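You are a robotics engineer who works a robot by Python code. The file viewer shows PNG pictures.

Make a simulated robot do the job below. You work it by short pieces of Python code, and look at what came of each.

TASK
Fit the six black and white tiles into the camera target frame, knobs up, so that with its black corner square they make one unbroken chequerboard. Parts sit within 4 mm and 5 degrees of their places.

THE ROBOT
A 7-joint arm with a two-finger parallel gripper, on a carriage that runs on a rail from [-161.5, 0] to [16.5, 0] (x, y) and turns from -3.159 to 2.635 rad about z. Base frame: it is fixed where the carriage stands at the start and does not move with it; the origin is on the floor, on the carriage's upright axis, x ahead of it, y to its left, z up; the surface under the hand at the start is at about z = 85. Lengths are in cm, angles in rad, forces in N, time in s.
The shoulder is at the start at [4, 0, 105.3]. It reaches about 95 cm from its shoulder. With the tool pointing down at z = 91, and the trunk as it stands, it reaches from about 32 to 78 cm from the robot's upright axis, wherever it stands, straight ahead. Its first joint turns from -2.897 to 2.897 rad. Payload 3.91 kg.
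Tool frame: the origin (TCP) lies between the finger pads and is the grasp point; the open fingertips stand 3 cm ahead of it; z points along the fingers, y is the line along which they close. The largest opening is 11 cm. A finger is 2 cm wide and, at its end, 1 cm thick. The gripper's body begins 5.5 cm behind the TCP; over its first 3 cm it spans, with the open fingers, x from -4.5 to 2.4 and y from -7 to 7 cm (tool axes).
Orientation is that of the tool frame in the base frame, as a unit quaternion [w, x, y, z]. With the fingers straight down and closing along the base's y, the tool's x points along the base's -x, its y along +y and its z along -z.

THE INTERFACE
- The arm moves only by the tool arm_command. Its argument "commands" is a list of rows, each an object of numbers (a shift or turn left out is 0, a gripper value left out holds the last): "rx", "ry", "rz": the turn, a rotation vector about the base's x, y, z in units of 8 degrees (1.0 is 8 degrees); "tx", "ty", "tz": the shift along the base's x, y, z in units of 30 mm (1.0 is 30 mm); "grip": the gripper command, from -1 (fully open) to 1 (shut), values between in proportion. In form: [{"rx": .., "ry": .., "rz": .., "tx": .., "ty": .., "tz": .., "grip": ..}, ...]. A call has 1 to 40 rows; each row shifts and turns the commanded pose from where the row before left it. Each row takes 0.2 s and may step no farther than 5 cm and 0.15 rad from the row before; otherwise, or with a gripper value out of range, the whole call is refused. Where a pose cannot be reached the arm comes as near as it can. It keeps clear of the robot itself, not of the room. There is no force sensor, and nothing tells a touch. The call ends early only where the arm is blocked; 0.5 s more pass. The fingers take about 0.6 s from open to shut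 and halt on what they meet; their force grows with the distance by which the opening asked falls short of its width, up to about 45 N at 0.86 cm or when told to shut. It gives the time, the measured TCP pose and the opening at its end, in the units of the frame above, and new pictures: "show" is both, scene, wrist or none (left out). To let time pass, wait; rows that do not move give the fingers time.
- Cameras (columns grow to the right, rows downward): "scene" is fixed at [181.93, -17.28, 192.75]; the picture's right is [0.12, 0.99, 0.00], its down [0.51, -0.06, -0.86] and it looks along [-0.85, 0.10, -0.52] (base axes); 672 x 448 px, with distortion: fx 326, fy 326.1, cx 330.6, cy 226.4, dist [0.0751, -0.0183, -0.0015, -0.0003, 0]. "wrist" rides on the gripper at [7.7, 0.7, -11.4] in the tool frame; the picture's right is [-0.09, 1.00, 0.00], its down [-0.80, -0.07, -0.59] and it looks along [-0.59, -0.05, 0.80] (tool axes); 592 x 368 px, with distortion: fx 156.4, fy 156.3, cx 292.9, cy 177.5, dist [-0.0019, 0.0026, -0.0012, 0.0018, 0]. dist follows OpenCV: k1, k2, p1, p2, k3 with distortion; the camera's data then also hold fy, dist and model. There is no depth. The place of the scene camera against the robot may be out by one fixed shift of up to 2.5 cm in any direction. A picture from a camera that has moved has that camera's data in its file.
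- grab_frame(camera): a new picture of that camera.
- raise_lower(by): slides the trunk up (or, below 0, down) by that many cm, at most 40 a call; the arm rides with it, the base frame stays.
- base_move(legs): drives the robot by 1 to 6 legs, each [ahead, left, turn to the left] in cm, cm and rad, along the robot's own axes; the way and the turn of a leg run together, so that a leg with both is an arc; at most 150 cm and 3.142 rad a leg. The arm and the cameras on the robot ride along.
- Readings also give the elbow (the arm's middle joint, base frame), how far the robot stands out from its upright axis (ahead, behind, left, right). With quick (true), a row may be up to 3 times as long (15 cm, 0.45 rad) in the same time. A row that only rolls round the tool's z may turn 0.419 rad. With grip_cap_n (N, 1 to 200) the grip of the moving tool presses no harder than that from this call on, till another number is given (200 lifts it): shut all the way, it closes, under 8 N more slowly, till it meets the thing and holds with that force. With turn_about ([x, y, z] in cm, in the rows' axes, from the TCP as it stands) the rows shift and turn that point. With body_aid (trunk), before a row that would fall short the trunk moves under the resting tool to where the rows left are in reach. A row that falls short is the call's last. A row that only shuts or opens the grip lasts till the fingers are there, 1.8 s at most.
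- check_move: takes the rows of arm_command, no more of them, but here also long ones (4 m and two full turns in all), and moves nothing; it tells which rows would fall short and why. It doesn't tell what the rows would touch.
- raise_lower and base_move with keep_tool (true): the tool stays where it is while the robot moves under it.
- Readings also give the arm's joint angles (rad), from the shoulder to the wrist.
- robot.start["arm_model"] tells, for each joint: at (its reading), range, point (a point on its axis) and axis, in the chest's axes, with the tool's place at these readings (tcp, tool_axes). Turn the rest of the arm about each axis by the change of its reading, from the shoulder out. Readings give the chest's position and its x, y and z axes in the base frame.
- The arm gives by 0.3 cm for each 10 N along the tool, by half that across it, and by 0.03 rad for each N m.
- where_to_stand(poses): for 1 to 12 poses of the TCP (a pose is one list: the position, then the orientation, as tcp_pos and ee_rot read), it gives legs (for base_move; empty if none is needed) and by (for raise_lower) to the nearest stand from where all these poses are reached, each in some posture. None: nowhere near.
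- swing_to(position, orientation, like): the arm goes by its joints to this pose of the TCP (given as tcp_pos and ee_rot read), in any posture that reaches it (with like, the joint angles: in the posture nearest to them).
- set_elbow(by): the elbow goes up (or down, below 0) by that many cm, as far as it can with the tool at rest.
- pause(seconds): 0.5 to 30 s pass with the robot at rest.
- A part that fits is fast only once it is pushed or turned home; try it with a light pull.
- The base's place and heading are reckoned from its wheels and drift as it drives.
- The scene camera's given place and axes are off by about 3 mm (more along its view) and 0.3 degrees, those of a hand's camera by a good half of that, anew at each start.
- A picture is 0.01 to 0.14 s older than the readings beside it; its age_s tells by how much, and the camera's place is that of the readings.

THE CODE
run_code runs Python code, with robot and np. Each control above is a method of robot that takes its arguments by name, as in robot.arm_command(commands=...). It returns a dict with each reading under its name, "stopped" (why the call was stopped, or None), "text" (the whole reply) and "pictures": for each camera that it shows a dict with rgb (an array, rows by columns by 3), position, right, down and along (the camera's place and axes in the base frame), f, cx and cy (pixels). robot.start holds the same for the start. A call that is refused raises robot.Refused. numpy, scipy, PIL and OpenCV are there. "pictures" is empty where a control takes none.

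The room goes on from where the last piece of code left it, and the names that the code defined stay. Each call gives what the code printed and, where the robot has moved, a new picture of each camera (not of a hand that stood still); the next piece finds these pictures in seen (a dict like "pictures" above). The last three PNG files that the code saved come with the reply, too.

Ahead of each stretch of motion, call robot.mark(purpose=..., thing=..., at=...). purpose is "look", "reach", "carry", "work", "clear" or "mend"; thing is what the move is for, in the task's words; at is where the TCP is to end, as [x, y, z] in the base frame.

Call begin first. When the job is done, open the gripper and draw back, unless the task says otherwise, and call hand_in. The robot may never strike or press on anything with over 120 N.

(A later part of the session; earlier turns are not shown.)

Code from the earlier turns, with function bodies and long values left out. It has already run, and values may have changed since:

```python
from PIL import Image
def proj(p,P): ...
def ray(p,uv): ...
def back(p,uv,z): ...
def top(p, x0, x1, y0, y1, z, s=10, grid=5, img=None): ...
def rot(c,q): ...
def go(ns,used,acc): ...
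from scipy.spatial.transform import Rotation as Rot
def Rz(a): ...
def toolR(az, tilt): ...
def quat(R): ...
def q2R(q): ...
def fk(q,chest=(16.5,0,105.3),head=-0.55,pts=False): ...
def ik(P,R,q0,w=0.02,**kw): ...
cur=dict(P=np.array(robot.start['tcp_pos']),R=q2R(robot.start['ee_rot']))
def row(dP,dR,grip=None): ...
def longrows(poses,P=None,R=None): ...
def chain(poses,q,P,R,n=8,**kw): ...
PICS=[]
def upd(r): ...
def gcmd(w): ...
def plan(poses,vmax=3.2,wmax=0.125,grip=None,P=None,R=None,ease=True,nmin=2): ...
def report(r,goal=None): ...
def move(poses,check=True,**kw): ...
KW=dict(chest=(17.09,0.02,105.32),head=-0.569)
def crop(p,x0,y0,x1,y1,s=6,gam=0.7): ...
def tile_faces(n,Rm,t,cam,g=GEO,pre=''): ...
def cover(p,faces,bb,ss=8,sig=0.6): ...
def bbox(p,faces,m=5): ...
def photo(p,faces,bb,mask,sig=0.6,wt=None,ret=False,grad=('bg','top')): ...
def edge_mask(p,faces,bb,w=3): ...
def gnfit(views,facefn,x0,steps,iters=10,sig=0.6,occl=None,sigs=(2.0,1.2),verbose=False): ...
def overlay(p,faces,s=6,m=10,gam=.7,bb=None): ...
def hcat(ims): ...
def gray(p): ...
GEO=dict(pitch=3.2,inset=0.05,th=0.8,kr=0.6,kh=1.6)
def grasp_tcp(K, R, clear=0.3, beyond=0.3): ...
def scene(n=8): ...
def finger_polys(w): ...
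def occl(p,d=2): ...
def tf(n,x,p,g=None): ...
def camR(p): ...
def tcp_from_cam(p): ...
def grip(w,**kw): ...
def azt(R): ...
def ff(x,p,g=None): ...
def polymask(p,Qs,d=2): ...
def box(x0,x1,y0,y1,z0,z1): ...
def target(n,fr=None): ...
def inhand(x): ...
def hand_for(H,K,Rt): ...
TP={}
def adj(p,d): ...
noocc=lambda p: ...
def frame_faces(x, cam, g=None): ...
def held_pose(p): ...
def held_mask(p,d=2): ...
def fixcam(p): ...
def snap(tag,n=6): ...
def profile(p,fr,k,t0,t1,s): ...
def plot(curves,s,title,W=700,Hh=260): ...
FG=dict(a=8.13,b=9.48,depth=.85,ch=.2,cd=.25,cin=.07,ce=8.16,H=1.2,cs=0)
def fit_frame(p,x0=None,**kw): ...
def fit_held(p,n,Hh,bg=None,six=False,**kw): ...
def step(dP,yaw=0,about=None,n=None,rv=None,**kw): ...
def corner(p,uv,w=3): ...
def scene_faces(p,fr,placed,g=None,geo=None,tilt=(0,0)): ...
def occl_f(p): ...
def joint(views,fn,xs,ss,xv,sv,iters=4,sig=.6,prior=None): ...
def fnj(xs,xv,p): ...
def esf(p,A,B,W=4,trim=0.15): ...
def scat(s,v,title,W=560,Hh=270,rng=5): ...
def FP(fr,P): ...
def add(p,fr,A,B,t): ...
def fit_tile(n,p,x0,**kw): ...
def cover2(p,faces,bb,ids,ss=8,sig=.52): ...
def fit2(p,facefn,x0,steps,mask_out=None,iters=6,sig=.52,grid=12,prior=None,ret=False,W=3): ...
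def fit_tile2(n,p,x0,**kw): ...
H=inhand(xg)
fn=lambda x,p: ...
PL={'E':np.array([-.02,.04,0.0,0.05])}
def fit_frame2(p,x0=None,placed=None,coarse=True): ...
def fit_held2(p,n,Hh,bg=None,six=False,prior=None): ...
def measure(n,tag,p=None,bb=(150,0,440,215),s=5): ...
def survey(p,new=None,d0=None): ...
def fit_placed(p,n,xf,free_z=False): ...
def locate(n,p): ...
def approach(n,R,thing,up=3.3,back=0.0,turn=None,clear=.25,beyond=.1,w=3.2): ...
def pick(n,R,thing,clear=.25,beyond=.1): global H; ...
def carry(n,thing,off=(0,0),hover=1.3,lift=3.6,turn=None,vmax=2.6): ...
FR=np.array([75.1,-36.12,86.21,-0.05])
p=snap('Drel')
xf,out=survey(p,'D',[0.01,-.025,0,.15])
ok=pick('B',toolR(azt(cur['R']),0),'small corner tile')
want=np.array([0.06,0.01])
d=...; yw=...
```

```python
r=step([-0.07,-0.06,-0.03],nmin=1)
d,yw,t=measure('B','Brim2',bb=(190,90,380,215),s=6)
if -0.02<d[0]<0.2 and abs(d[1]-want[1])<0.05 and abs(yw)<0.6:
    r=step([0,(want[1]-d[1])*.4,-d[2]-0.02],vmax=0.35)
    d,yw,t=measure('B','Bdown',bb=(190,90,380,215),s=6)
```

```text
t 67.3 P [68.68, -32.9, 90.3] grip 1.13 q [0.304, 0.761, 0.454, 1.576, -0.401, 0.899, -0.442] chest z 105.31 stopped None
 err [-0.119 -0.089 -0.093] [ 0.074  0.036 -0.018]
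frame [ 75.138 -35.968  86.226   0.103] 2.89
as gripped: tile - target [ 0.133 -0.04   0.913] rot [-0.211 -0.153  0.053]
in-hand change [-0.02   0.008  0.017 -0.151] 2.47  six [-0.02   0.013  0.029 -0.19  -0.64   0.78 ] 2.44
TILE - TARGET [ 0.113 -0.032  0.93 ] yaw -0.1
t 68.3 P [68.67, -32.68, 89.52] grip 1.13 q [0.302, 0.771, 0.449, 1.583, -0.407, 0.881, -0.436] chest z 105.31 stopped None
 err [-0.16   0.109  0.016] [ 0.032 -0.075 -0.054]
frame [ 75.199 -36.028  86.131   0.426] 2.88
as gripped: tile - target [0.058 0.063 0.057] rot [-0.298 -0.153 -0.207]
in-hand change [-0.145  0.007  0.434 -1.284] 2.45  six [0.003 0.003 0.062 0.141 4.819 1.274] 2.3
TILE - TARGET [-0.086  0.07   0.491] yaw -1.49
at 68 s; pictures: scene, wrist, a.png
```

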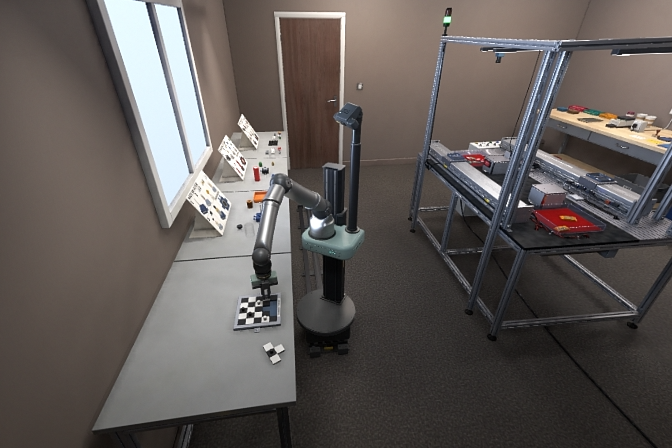

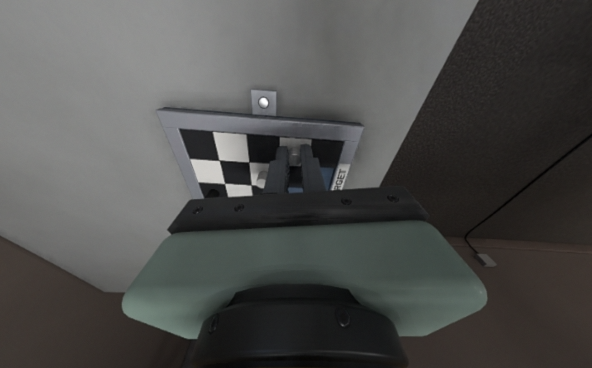

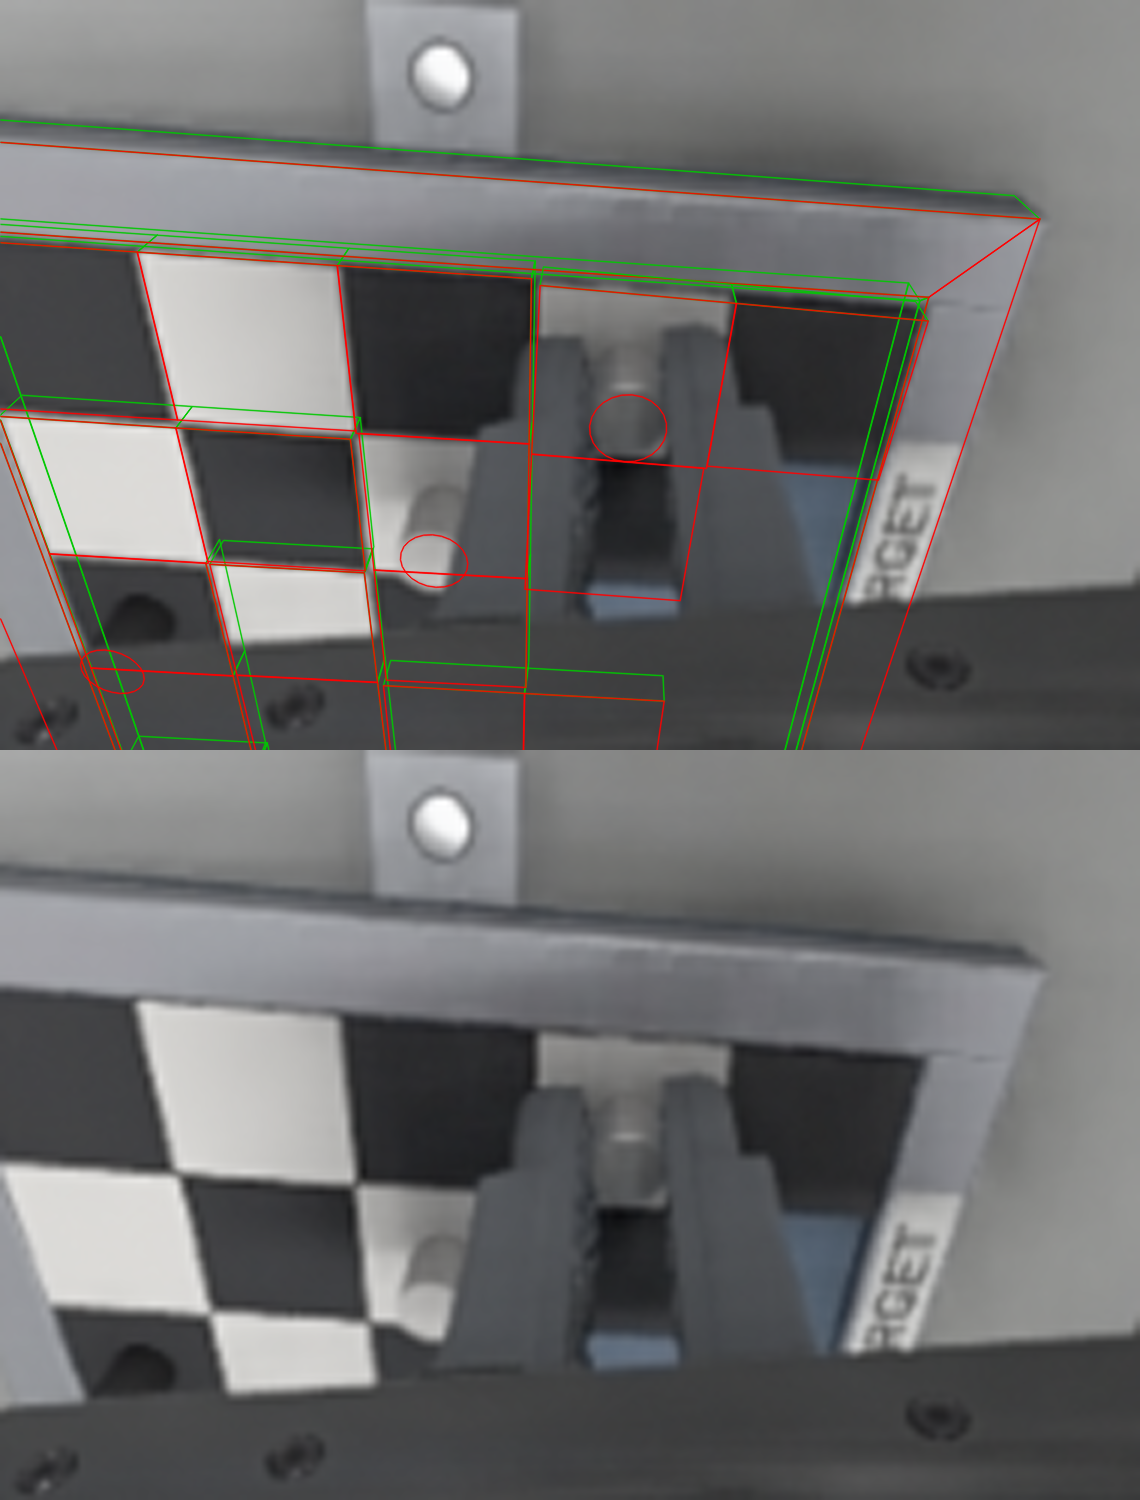

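```python
r=step([-0.14,-0.2,-0.05],nmin=2)
p=snap('Bhome');p['held']=('B',H);xf,e=fit_frame2(p);_,Rm0,t0=held_pose(p);print(xf,'B',t0-target('B',xf)[0],fit_placed(p,'E',xf),fit_placed(p,'C',xf))
robot.mark(purpose='clear',thing='small corner tile',at=list(cur['P']))
r=grip(2.9)
p=snap('Brel');xf,out=survey(p,'B',[-.03,-.1,0,0])
Image.fromarray(crop(p,150,90,380,215,6)).save('a.png')
```

```text
t 69.0 P [68.65, -33.05, 89.38] grip 1.13 q [0.305, 0.775, 0.45, 1.578, -0.403, 0.885, -0.445] chest z 105.31 stopped None
 err [-0.009 -0.055 -0.073] [ 0.462 -0.047 -0.118]
[ 75.187 -36.065  86.286   0.438] B [ 0.076 -0.057  0.01 ] (array([ 0.038,  0.005, -0.002, -0.174]), np.float64(3.010625830863702)) (array([ 0.04 ,  0.005, -0.003, -0.413]), np.float64(3.3441743872998817))
t 69.5 P [68.51, -33.05, 89.43] grip 2.96 q [0.309, 0.775, 0.45, 1.581, -0.403, 0.881, -0.445] chest z 105.31 stopped None
frame [ 75.18  -36.096  86.154   0.367] 2.68
   E [-0.021 -0.001 -0.003  0.328] 2.78
   C [ 0.056 -0.027 -0.005 -0.411] 3.1
   A [ 0.049 -0.118 -0.    -1.258] 3.55
   D not seen
   B [ 0.058 -0.087 -0.001  0.214] 1.88
at 70 s; pictures: scene, wrist, a.png
```

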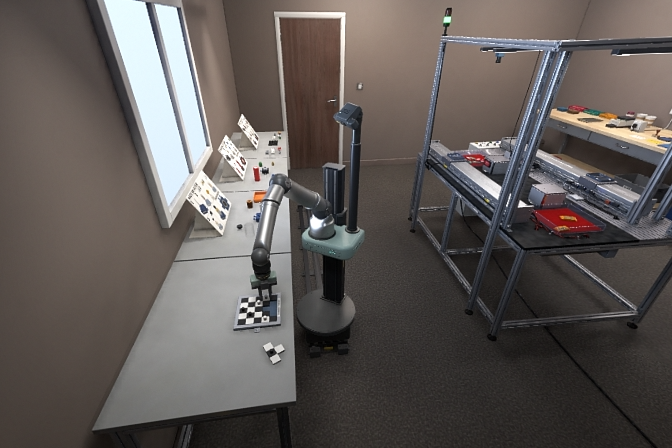

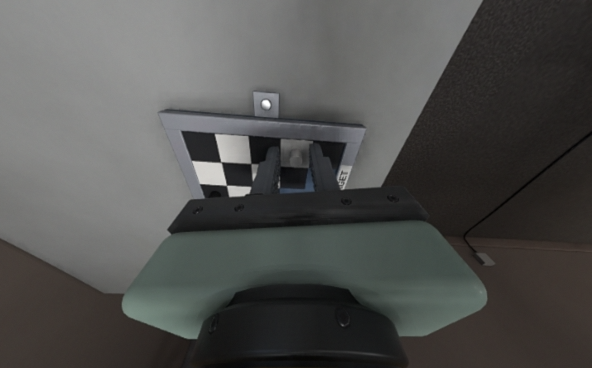

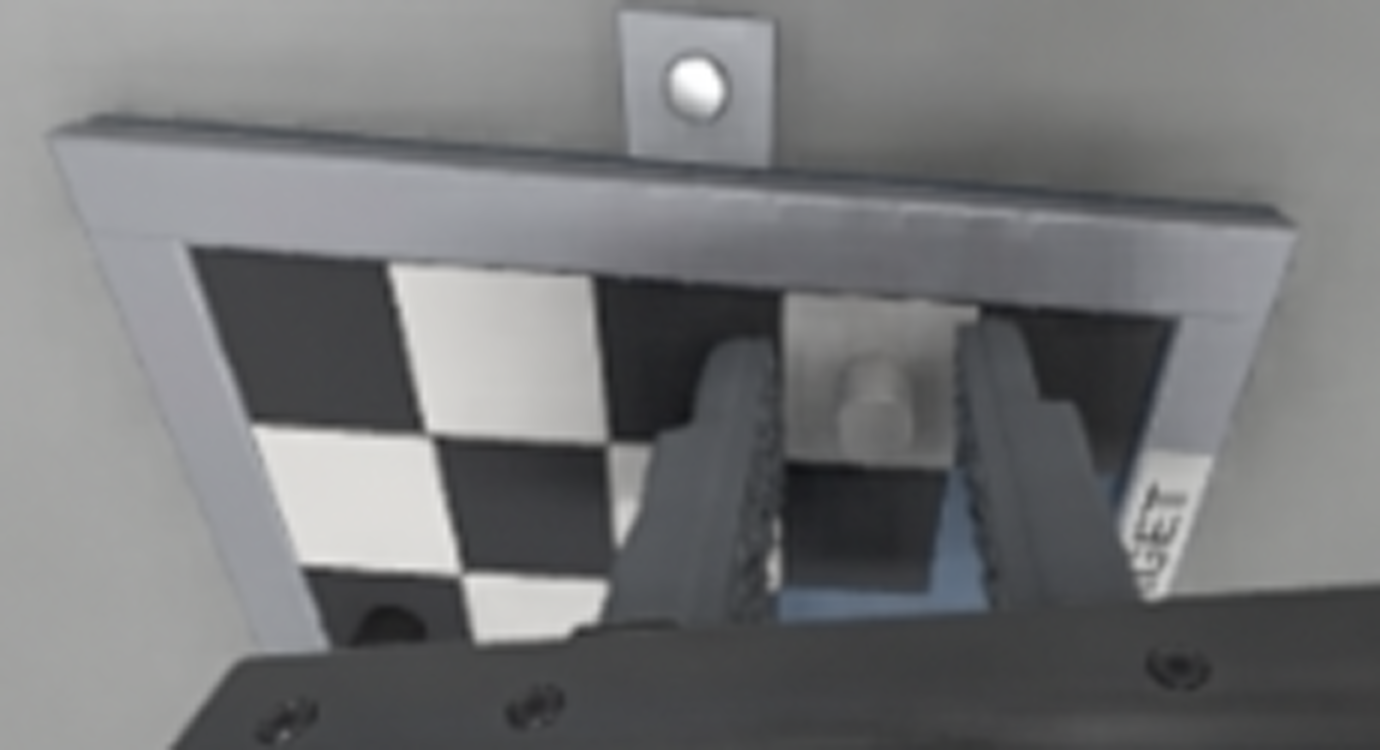

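```python
PL['E']=np.array([-.02,0.0,0,.2]);PL['B']=np.array([.04,-.085,0,.1])
TP['F']=np.array([98.1,-29.9,85.68,26.3])
R=toolR(160,-26);G=grasp_tcp(TP['F'][:3],R,clear=.25,beyond=-.4)
Hh=(R.T@Rz(26.3),R.T@(TP['F'][:3]-G));K,Rt=target('F');k0=TP['F'][:3]
poses=[(G+[0,0,1]-2.5*R[:,2],R),(G,R)]+[hand_for(Hh,[*(k0+(K-k0)*f)[:2],z],Rz(26.3+153.7*fa)) for f,fa,z in [(0.02,0,88.3),(.25,.27,90.4),(.5,.55,90.8),(.75,.82,90.6),(.99,1,89.7),(1,1,86.2)]]
print(robot.check_move(commands=longrows(poses))['text'])
chain(poses,np.array(cur['r']['joint angles']),cur['P'],cur['R'],**KW)
r=approach('F',R,'T-shaped tile',up=1.2,back=2.4,beyond=-.4)
```

```text
every row is in reach
   [ 96.303 -29.246  92.312] [-0.119  1.152  0.309  0.737 -0.362  0.833  0.148] 0.0 elbow [ 53.545 -16.829 117.476]
   [ 97.333 -29.621  89.065] [-0.134  1.247  0.308  0.632 -0.364  0.839  0.132] 0.0 elbow [ 54.658 -16.746 113.998]
   [ 96.873 -29.617  91.685] [-0.126  1.193  0.312  0.669 -0.361  0.857  0.134] 0.0 elbow [ 54.065 -16.808 115.984]
   [ 91.592 -30.154  93.785] [ 0.148  1.136  0.669  0.854 -0.317  0.944 -0.721] 0.0 elbow [ 48.93  -23.833 118.624]
   [ 86.252 -30.547  94.185] [ 0.212  1.242  0.849  0.682 -0.343  1.37  -1.489] 0.0 elbow [ 48.573 -26.014 115.208]
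   [ 81.08  -30.55   93.985] [ 0.152  1.311  0.87   0.509 -0.462  1.754 -2.168] 0.0 elbow [ 50.437 -24.6   112.738]
   [ 75.9   -30.312  93.085] [ 0.245  1.221  0.882  0.81  -0.578  1.75  -2.543] 0.0 elbow [ 47.657 -26.691 116.076]
   [ 75.67  -30.31   89.585] [ 0.256  1.256  0.871  0.846 -0.593  1.689 -2.543] 0.0 elbow [ 47.618 -27.271 114.751]
t 72.4 P [96.42, -29.09, 92.47] grip 3.24 q [-0.131, 1.154, 0.288, 0.73, -0.339, 0.834, 0.141] chest z 105.31 stopped None
 err [0.076 0.171 0.048] [ 0.106 -0.2   -0.066]
F found [ 98.197 -29.796  85.742  26.185] 1.85 moved [ 0.097  0.104  0.062 -0.115]
at 72 s; pictures: scene, wrist, a.png
```

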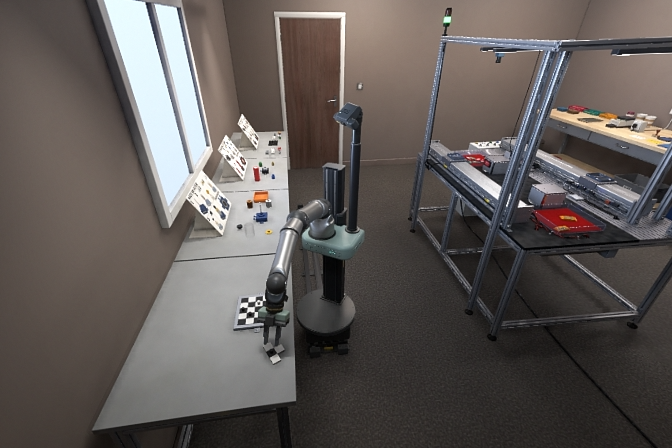

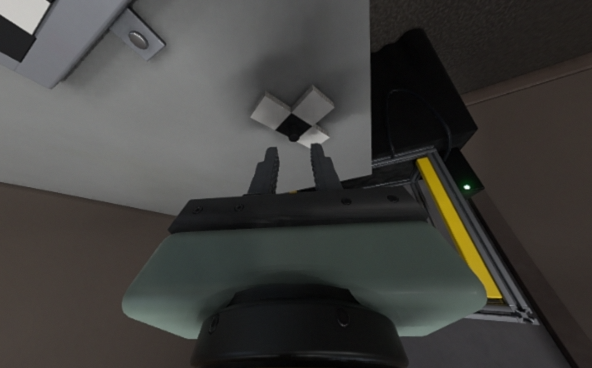

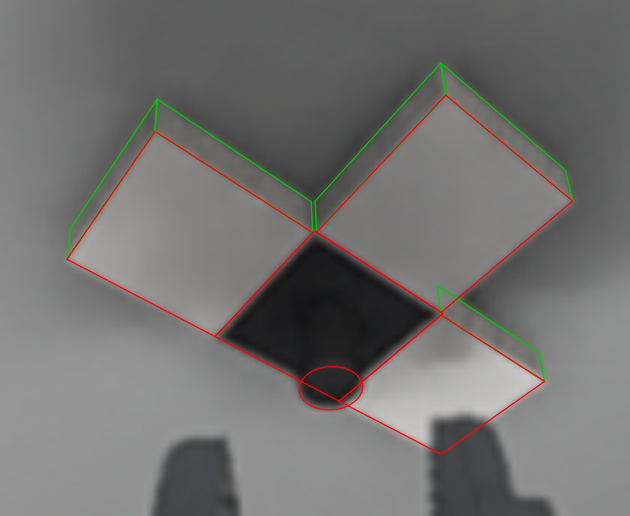

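```python
ok=pick('F',toolR(azt(cur['R']),-26),'T-shaped tile',beyond=-.4)
if ok:
    r=carry('F','T-shaped tile',off=(0.06,0),hover=1.55,vmax=2.2)
    if r: d,yw,t=measure('F','Fhover',bb=(130,0,430,215))
```

```text
t 73.6 P [97.31, -29.44, 88.96] grip 3.24 q [-0.143, 1.246, 0.284, 0.637, -0.337, 0.829, 0.127] chest z 105.31 stopped None
 err [-0.12   0.076 -0.167] [ 0.106 -0.2   -0.001]
F found [ 98.131 -29.705  85.798  26.346] 1.26 moved [-0.066  0.091  0.056  0.161]
knob in hand [0.636 0.102 3.349] wanted [ 0.75 -0.    3.4 ]
t 74.1 P [97.34, -29.46, 88.98] grip 1.15 q [-0.145, 1.255, 0.284, 0.613, -0.337, 0.852, 0.122] chest z 105.31 stopped None
gripped [ 98.22  -29.829  85.668  26.06 ] 1.36 [0.64  0.002 3.379]
turn 153.9 az -46.1
t 79.6 P [75.72, -30.27, 90.96] grip 1.15 q [0.255, 1.237, 0.871, 0.838, -0.579, 1.707, -2.543] chest z 105.29 stopped None
 err [-0.054  0.097 -0.123] [ 0.099  0.004 -0.336]
frame [ 74.916 -35.848  86.466   0.068] 2.44
as gripped: tile - target [ 0.178 -0.232  1.487] rot [ 0.249  0.155 -0.585]
in-hand change [-0.015  0.014 -0.045 -0.242] 1.98  six [ 0.009 -0.01  -0.023 -0.238 -0.403 -0.244] 1.98
TILE - TARGET [ 0.163 -0.217  1.442] yaw -0.83
at 80 s; pictures: scene, wrist, b.png
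```

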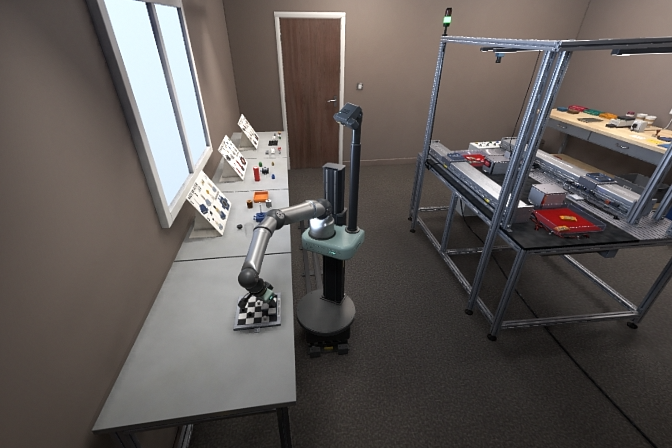

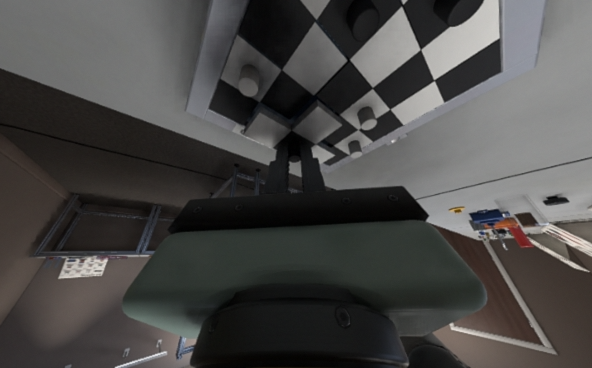

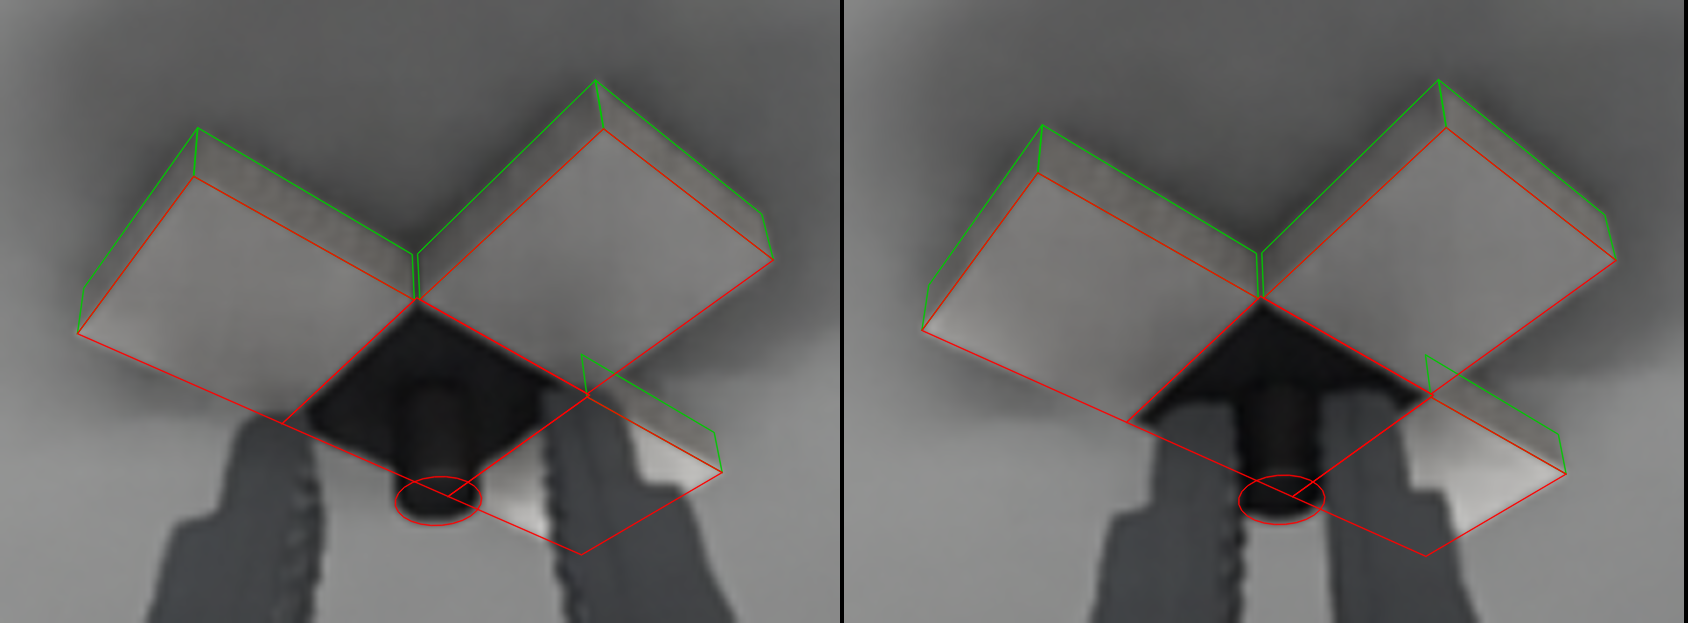

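```python
def refine_cam(p,placed=None):
    """fit the board in 6 freedoms; return a copy of p whose camera is moved so that the board is at FR"""
    placed=PL if placed is None else placed
    xf,e=fit_frame2(p,placed=placed)
    x,e=fit2(p,lambda x,p:scene_faces(p,x[:4],placed,tilt=x[4:6]),np.r_[xf,0,0],[.03,.03,.05,.2,.2,.2],occl_f(p),iters=10,prior=[1,1,1,2,.3,.3])
    Rb=Rot.from_rotvec([x[4],x[5],0],degrees=True).as_matrix()@Rz(x[3]);M=Rz(FR[3])@Rb.T
    q=dict(p);q['position']=FR[:3]+M@(p['position']-x[:3])
    for k in('right','down','along'): q[k]=M@p[k]
    print('board',x,round(e,2));return q
def measure6(n,tag=None,p=None,bb=(170,30,420,200),s=6,fn='c.png',held=True):
    p=p or snap(tag);p['held']=(n,H);q=refine_cam(p);K,Rt=target(n);_,Rm0,t0=held_pose(q)
    rot=Rot.from_matrix(Rm0@Rt.T).as_rotvec(degrees=True);print('as gripped',t0-K,'rot',rot)
    bg=scene_faces(q,FR,PL);d,yaw=t0-K,rot[2]
    if held:
        (Rm,t),x,e2,F=fit_held2(q,n,H,bg,prior=[1,1,.03,5]);d=t-K;yaw=Rot.from_matrix(Rm@Rt.T).as_rotvec(degrees=True)[2]
        print('in-hand change',x,round(e2,2));print('TILE - TARGET',d,'yaw',round(yaw,2))
    else:
        s_,tp,k=tile_faces(n,Rm0,t0,q['position'],GEO);F=bg+s_+tp+k
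    Image.fromarray(np.vstack([overlay(q,F,s,bb=bb,gam=.5),crop(q,*bb,s,.5)])).save(fn)
    return d,yaw,held_pose(p)[2],q
p=PICS[-1]
d,yw,t,q=measure6('F',p=p)
for n in PL: print(n,fit_placed(q,n,FR),PL[n])
```

```text
board [ 74.921 -35.84   86.443   0.194  -0.501  -0.137] 2.29
as gripped [ 0.19  -0.254  1.563] rot [ 0.75   0.291 -0.712]
in-hand change [-0.012  0.01  -0.038 -0.23 ] 2.03
TILE - TARGET [ 0.179 -0.244  1.525] yaw -0.94
E (array([-0.007, -0.035, -0.005, -0.154]), np.float64(2.439562638858426)) [-0.02  0.    0.    0.2 ]
C (array([ 0.049, -0.027, -0.004, -0.158]), np.float64(2.759802200743572)) [ 0.054 -0.029 -0.    -0.076]
A (array([ 0.024, -0.064,  0.   , -0.297]), np.float64(1.679194030086698)) [ 0.022 -0.032  0.     0.236]
D (array([ 0.097, -0.021, -0.007, -0.388]), np.float64(1.4485928063699534)) [ 0.07 -0.03  0.   -0.15]
B (array([ 0.022, -0.078, -0.   , -0.972]), np.float64(2.47997905179616)) [ 0.04  -0.085  0.     0.1  ]
at 80 s; pictures: none, as the robot has not moved
```

```python
def joint_board(p,names,iters=8):
    xf,e=fit_frame2(p);N=len(names)
    def pl(x): return {**PL,**{n:np.array([x[6+3*i],x[7+3*i],0,x[8+3*i]]) for i,n in enumerate(names)}}
    x0=np.r_[xf,0,0,np.concatenate([PL[n][[0,1,3]] for n in names])]
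    x,e=fit2(p,lambda x,p:scene_faces(p,x[:4],pl(x),tilt=x[4:6]),x0,[.03,.03,.05,.2,.2,.2]+[.03,.03,.3]*N,occl_f(p),iters=iters,prior=[1,1,1,2,.25,.25]+[.04,.04,.4]*N)
    print('board',x[:6],round(e,2));P=pl(x)
    for n in names: print('  ',n,P[n])
    return P
PL2=joint_board(p,list('ECADB'))
def outline(n,d):
    K,Rt=target(n,[0,0,0,0]);s,tp,k=tile_faces(n,Rz(d[3])@Rt,K+np.array([d[0],d[1],0]),np.array([0,0,50.]),GEO);return [f[1][:,:2] for f in tp]
def window(PLx,yaw=0,a=8.0):
    from itertools import product
    others=[Q for n in PLx for Q in outline(n,PLx[n])]
    def sep(A,B):
        best=-9
        for Q in (A,B):
            for i in range(2):
                e=Q[i+1]-Q[i];nn=np.array([-e[1],e[0]])/np.linalg.norm(e);pa,pb=A@nn,B@nn;best=max(best,pa.min()-pb.max(),pb.min()-pa.max())
        return best
    res=[]
    for x,y in product(np.arange(-.2,.31,.02),np.arange(-.2,.21,.02)):
        F=outline('F',[x,y,0,yaw]);c=min(min(sep(A,B) for A in F for B in others if np.linalg.norm(A.mean(0)-B.mean(0))<5),a-np.abs(np.vstack(F)).max());res.append((c,x,y))
    res=np.array(res);ok=res[res[:,0]>=0];print('yaw',yaw,'best',res[res[:,0].argmax()],'x',ok[:,1].min().round(2),ok[:,1].max().round(2),'y',ok[:,2].min().round(2),ok[:,2].max().round(2))
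for yw_ in (-.3,0): window(PL2,yw_)
PL.update(PL2)
d,yw,t,q=measure6('F',p=p,bb=(185,45,400,185),s=7)
```

```text
board [ 74.883 -35.703  86.433   0.186  -0.383  -0.115] 2.1
   E [ 0.025 -0.178  0.    -0.192]
   C [ 0.072 -0.167  0.    -0.218]
   A [ 0.054 -0.199  0.    -0.287]
   D [ 0.137 -0.153  0.    -0.419]
   B [ 0.054 -0.215  0.    -0.463]
yaw -0.3 best [ 0.107  0.1   -0.1  ] x -0.0 0.24 y -0.2 0.02
yaw 0 best [ 0.107  0.1   -0.06 ] x -0.0 0.22 y -0.2 0.04
board [ 74.883 -35.704  86.432   0.179  -0.384  -0.117] 2.1
as gripped [ 0.226 -0.387  1.561] rot [ 0.633  0.272 -0.696]
in-hand change [-0.013  0.011 -0.041 -0.247] 1.99
TILE - TARGET [ 0.213 -0.376  1.52 ] yaw -0.94
at 80 s; pictures: c.png
```

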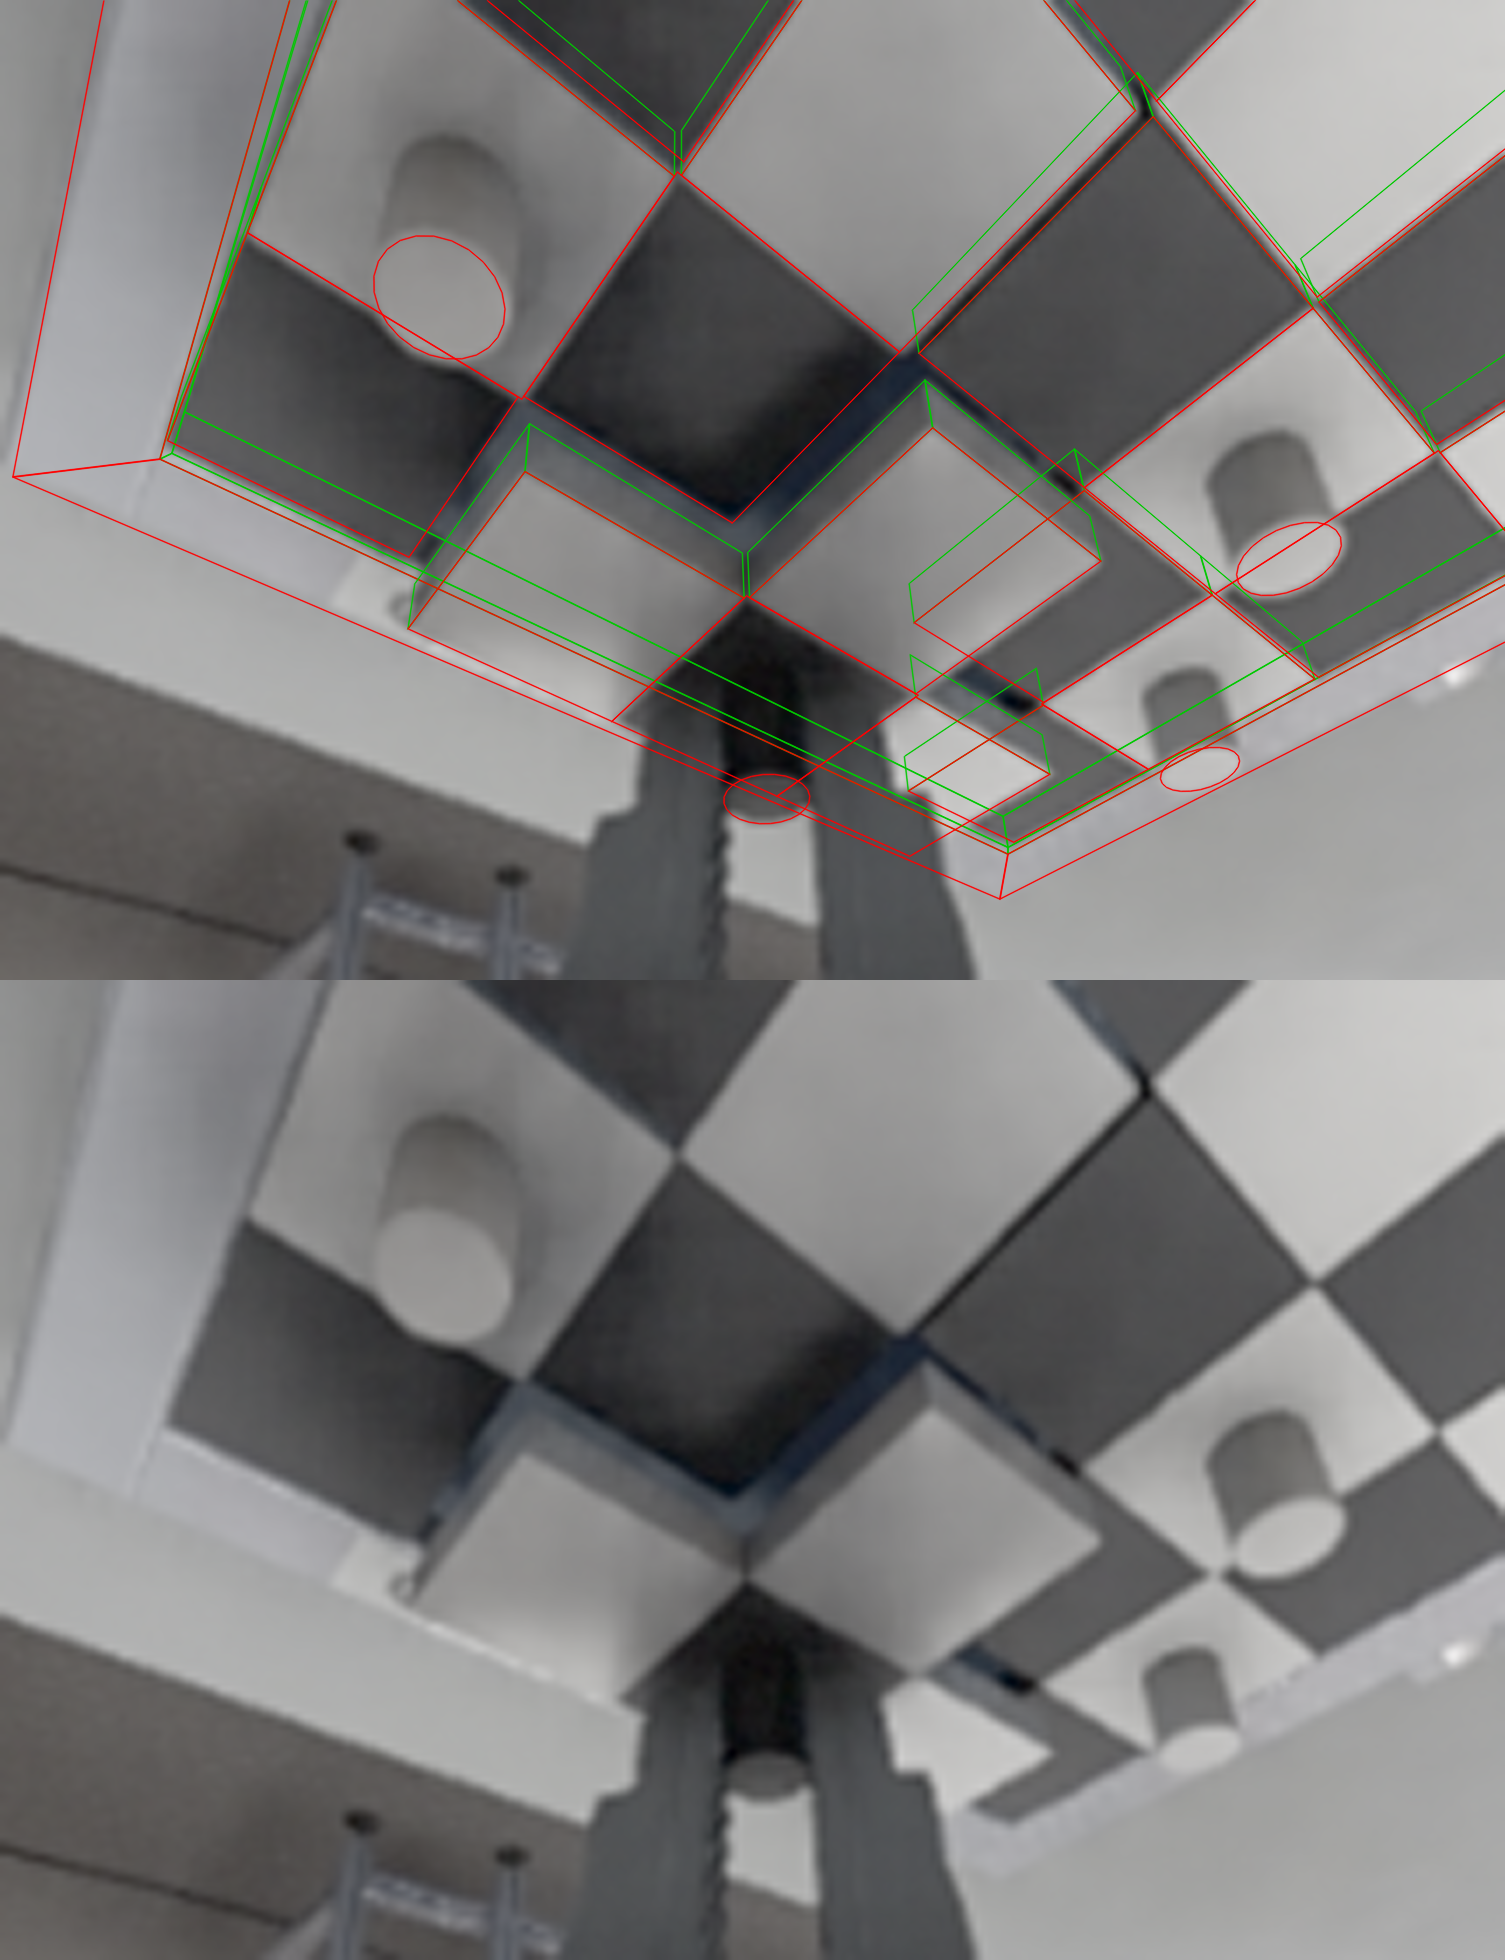

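```python
PL={'E':np.array([-.01,-.035,0,-.1]),'C':np.array([.045,-.028,0,-.13]),'A':np.array([.024,-.058,0,-.2]),'D':np.array([.10,-.015,0,-.33]),'B':np.array([.024,-.075,0,-.37])}
window(PL,-.2)
d,yw,t,q=measure6('F',p=p,bb=(185,45,400,185),s=7)
want=np.array([0.08,-0.035])
r=step([*(want-d[:2]),-(d[2]-0.97)],yaw=-0.2-(yw+0.1),about=t,vmax=0.4)
d,yw,t,q=measure6('F','Frim',bb=(185,45,400,185),s=7)
```

```text
yaw -0.2 best [ 0.053  0.02  -0.02 ] x -0.04 0.2 y -0.08 0.02
board [ 74.916 -35.842  86.443   0.141  -0.309  -0.146] 2.15
as gripped [ 0.19  -0.246  1.542] rot [ 0.557  0.301 -0.659]
in-hand change [-0.011  0.011 -0.037 -0.184] 1.97
TILE - TARGET [ 0.178 -0.235  1.505] yaw -0.84
t 80.6 P [75.67, -30.14, 90.5] grip 1.15 q [0.257, 1.239, 0.869, 0.855, -0.581, 1.693, -2.543] chest z 105.28 stopped None
 err [ 0.063 -0.    -0.236] [-0.069 -0.093 -0.152]
code36:11: RuntimeWarning: invalid value encountered in cast
  cv2.fillPoly(lab,[np.round(uv*16).astype(np.int32)],ids[nme],lineType=cv2.LINE_8,shift=4)
board [ 74.865 -35.983  86.378   0.116  -0.355  -0.142] 2.13
as gripped [ 0.091 -0.013  0.99 ] rot [ 0.485  0.267 -0.159]
in-hand change [-0.024  0.021 -0.04  -0.079] 2.22
TILE - TARGET [0.067 0.008 0.95 ] yaw -0.24
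code12:84: RuntimeWarning: invalid value encountered in cast
  cv2.polylines(o,[np.round(uv*16).astype(np.int32)],True,(255,0,0) if ('top' in nme or 'kt' in nme) else (0,200,0),1,cv2.LINE_AA,4)
at 81 s; pictures: scene, wrist, c.png
```

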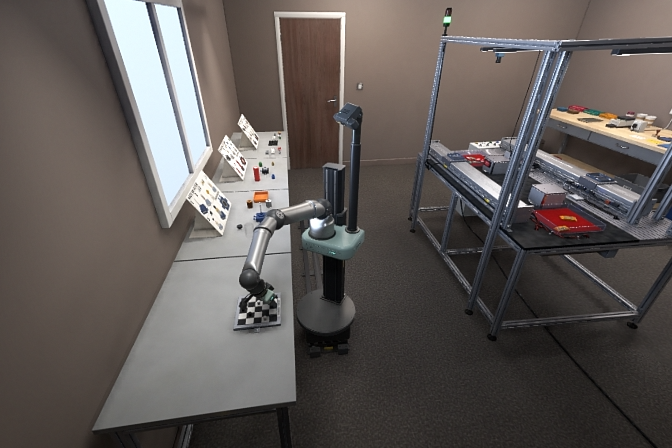

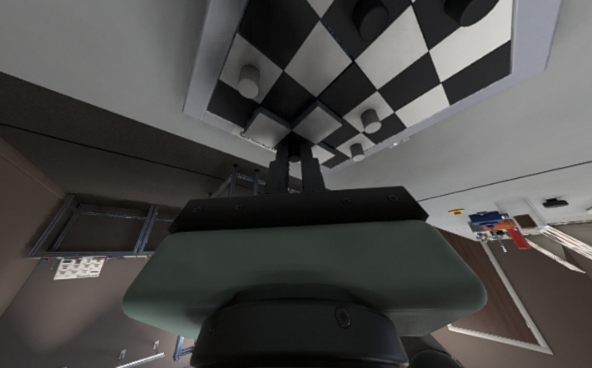

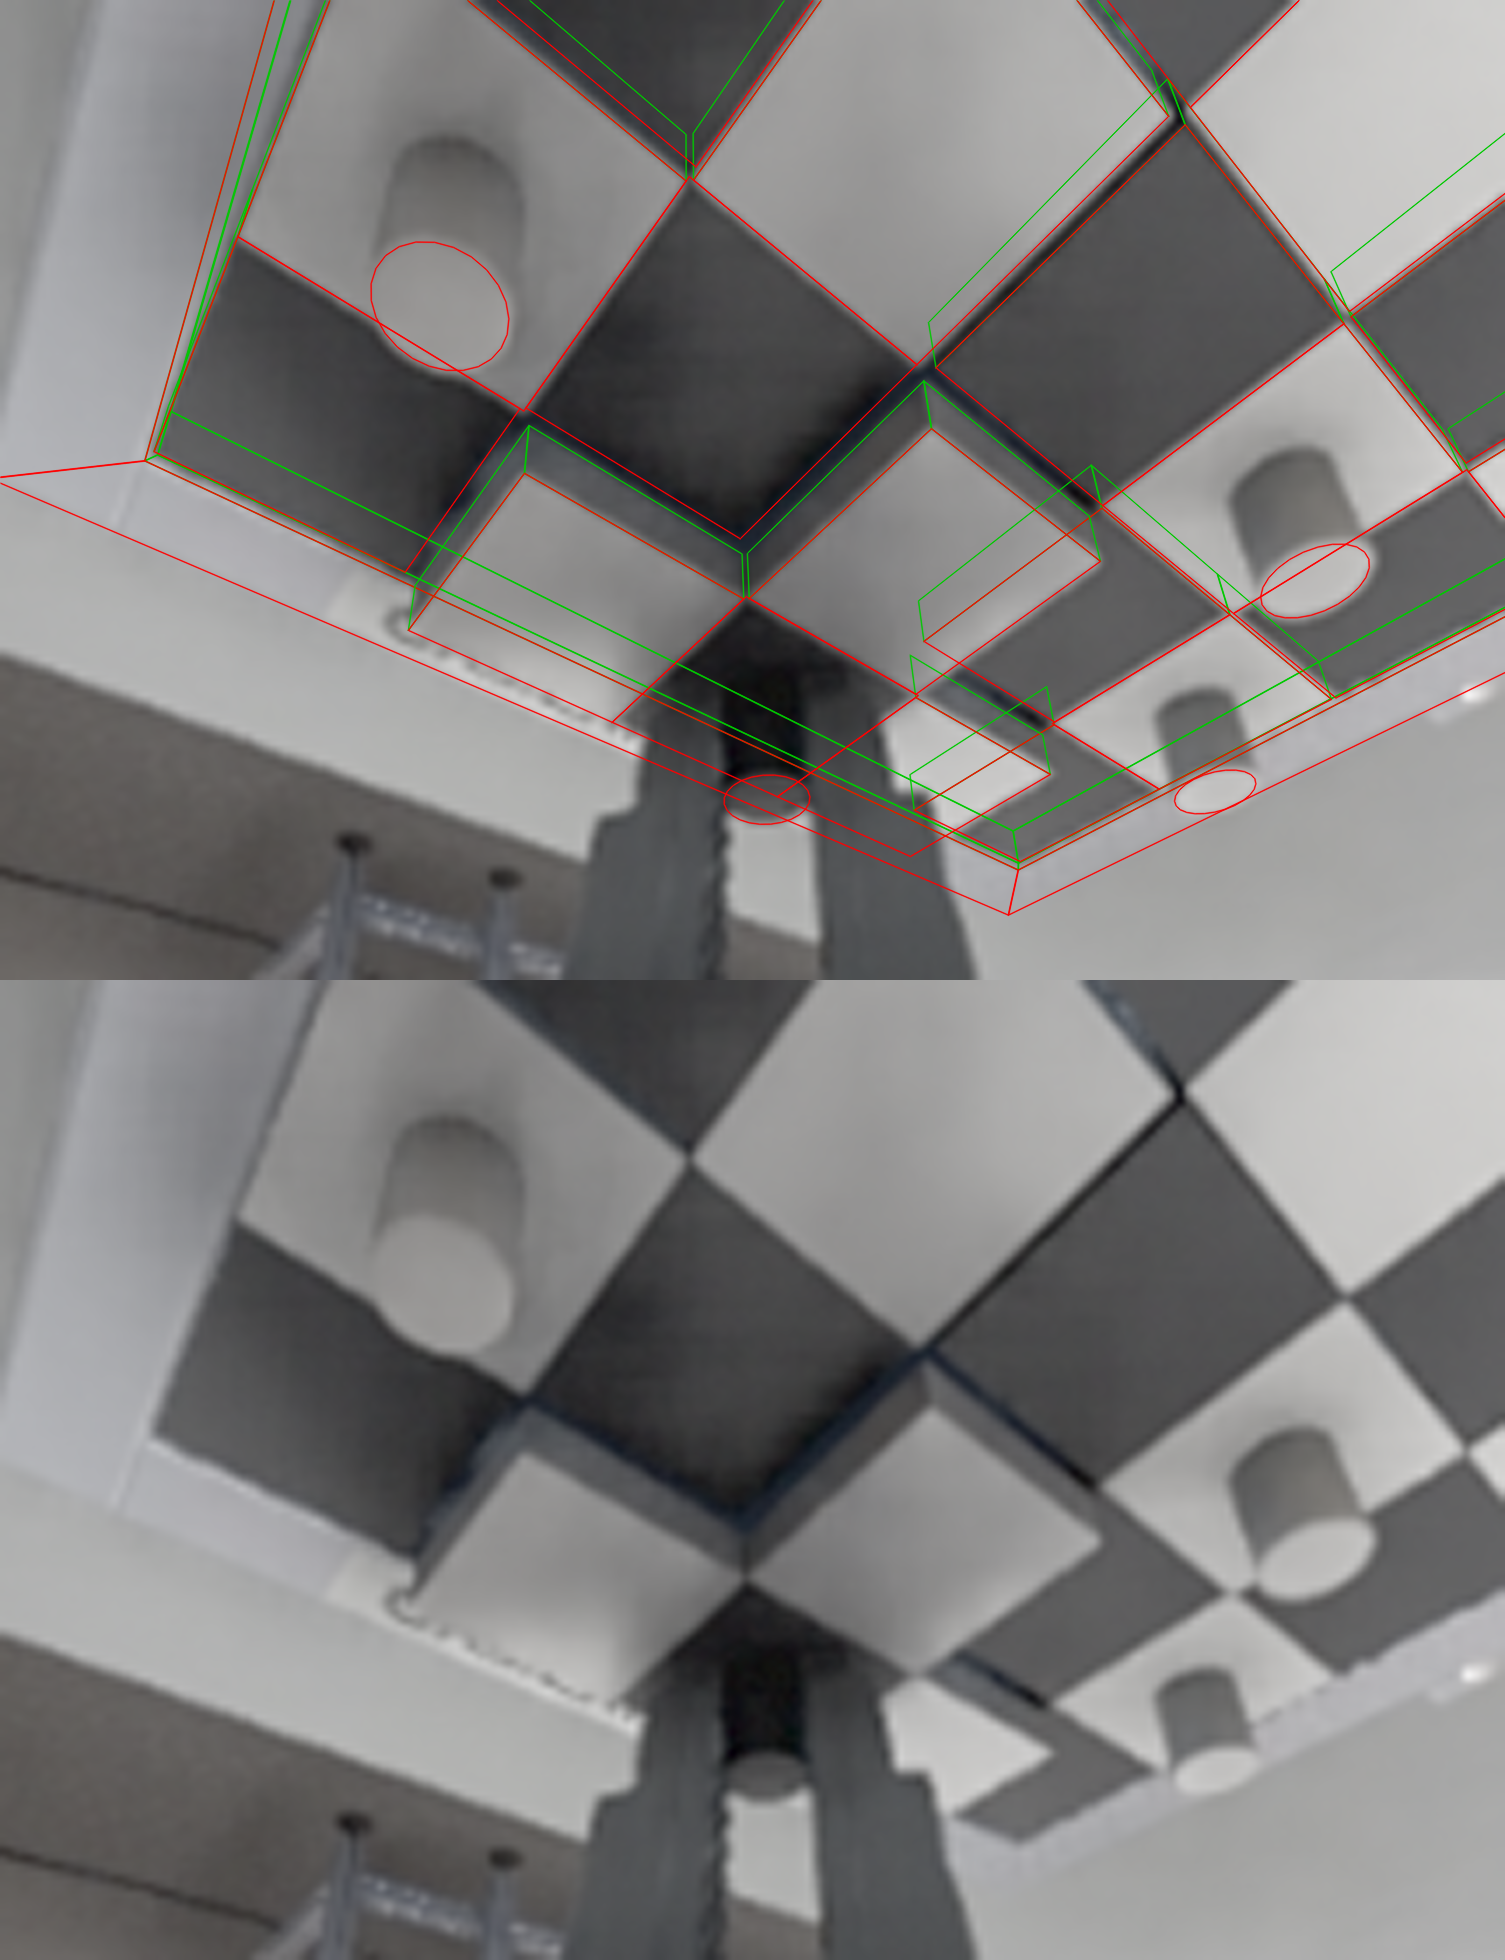

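```python
r=step([0.0,-0.02,-0.45],vmax=0.25)
d,yw,t,q=measure6('F','Fin',bb=(185,45,400,185),s=7,held=False)
pa,pb=PICS[-2],PICS[-1]
n_,Rm_,t_=held_pose(pb)
def shift(pa,pb,uv,w=7):
    u,v=np.round(uv).astype(int);A=gray(pa)[v-w:v+w+1,u-w:u+w+1];B=gray(pb)[v-w:v+w+1,u-w:u+w+1];return np.abs(A/A.mean()-B/B.mean()).mean()
print([corner(pb,proj(pb,Rm_@c+t_))-corner(pa,proj(pb,Rm_@c+t_)) for c in np.array([[-1.6,1.6,0],[1.6,1.6,0],[1.55,4.75,0],[4.75,1.55,0]])])
if d[2]<0.64:
    r=step([0,0,-d[2]-0.02],vmax=0.3)
    d,yw,t,q=measure6('F','Fdown',bb=(185,45,400,185),s=7,held=False)
```

```text
t 81.6 P [75.59, -30.11, 90.06] grip 1.15 q [0.257, 1.244, 0.867, 0.855, -0.583, 1.686, -2.545] chest z 105.28 stopped None
 err [ 0.033  0.154 -0.138] [ 0.05  -0.063 -0.083]
board [ 74.906 -35.791  86.27    0.151  -0.352  -0.236] 2.11
as gripped [0.097 0.001 0.57 ] rot [ 0.521  0.267 -0.168]
[array([-0.103,  0.042], dtype=float32), array([0.239, 0.07 ], dtype=float32), array([ 0.784, -1.193], dtype=float32), array([ 0.119, -0.272], dtype=float32)]
t 82.7 P [75.5, -30.1, 89.58] grip 1.15 q [0.257, 1.25, 0.864, 0.86, -0.586, 1.677, -2.545] chest z 105.29 stopped None
 err [-0.094 -0.057  0.048] [-0.104  0.201  0.153]
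board [ 74.829 -35.847  86.232   0.127  -0.208  -0.198] 2.09
as gripped [0.07  0.015 0.068] rot [ 0.319  0.196 -0.115]
at 83 s; pictures: scene, wrist, c.png
```

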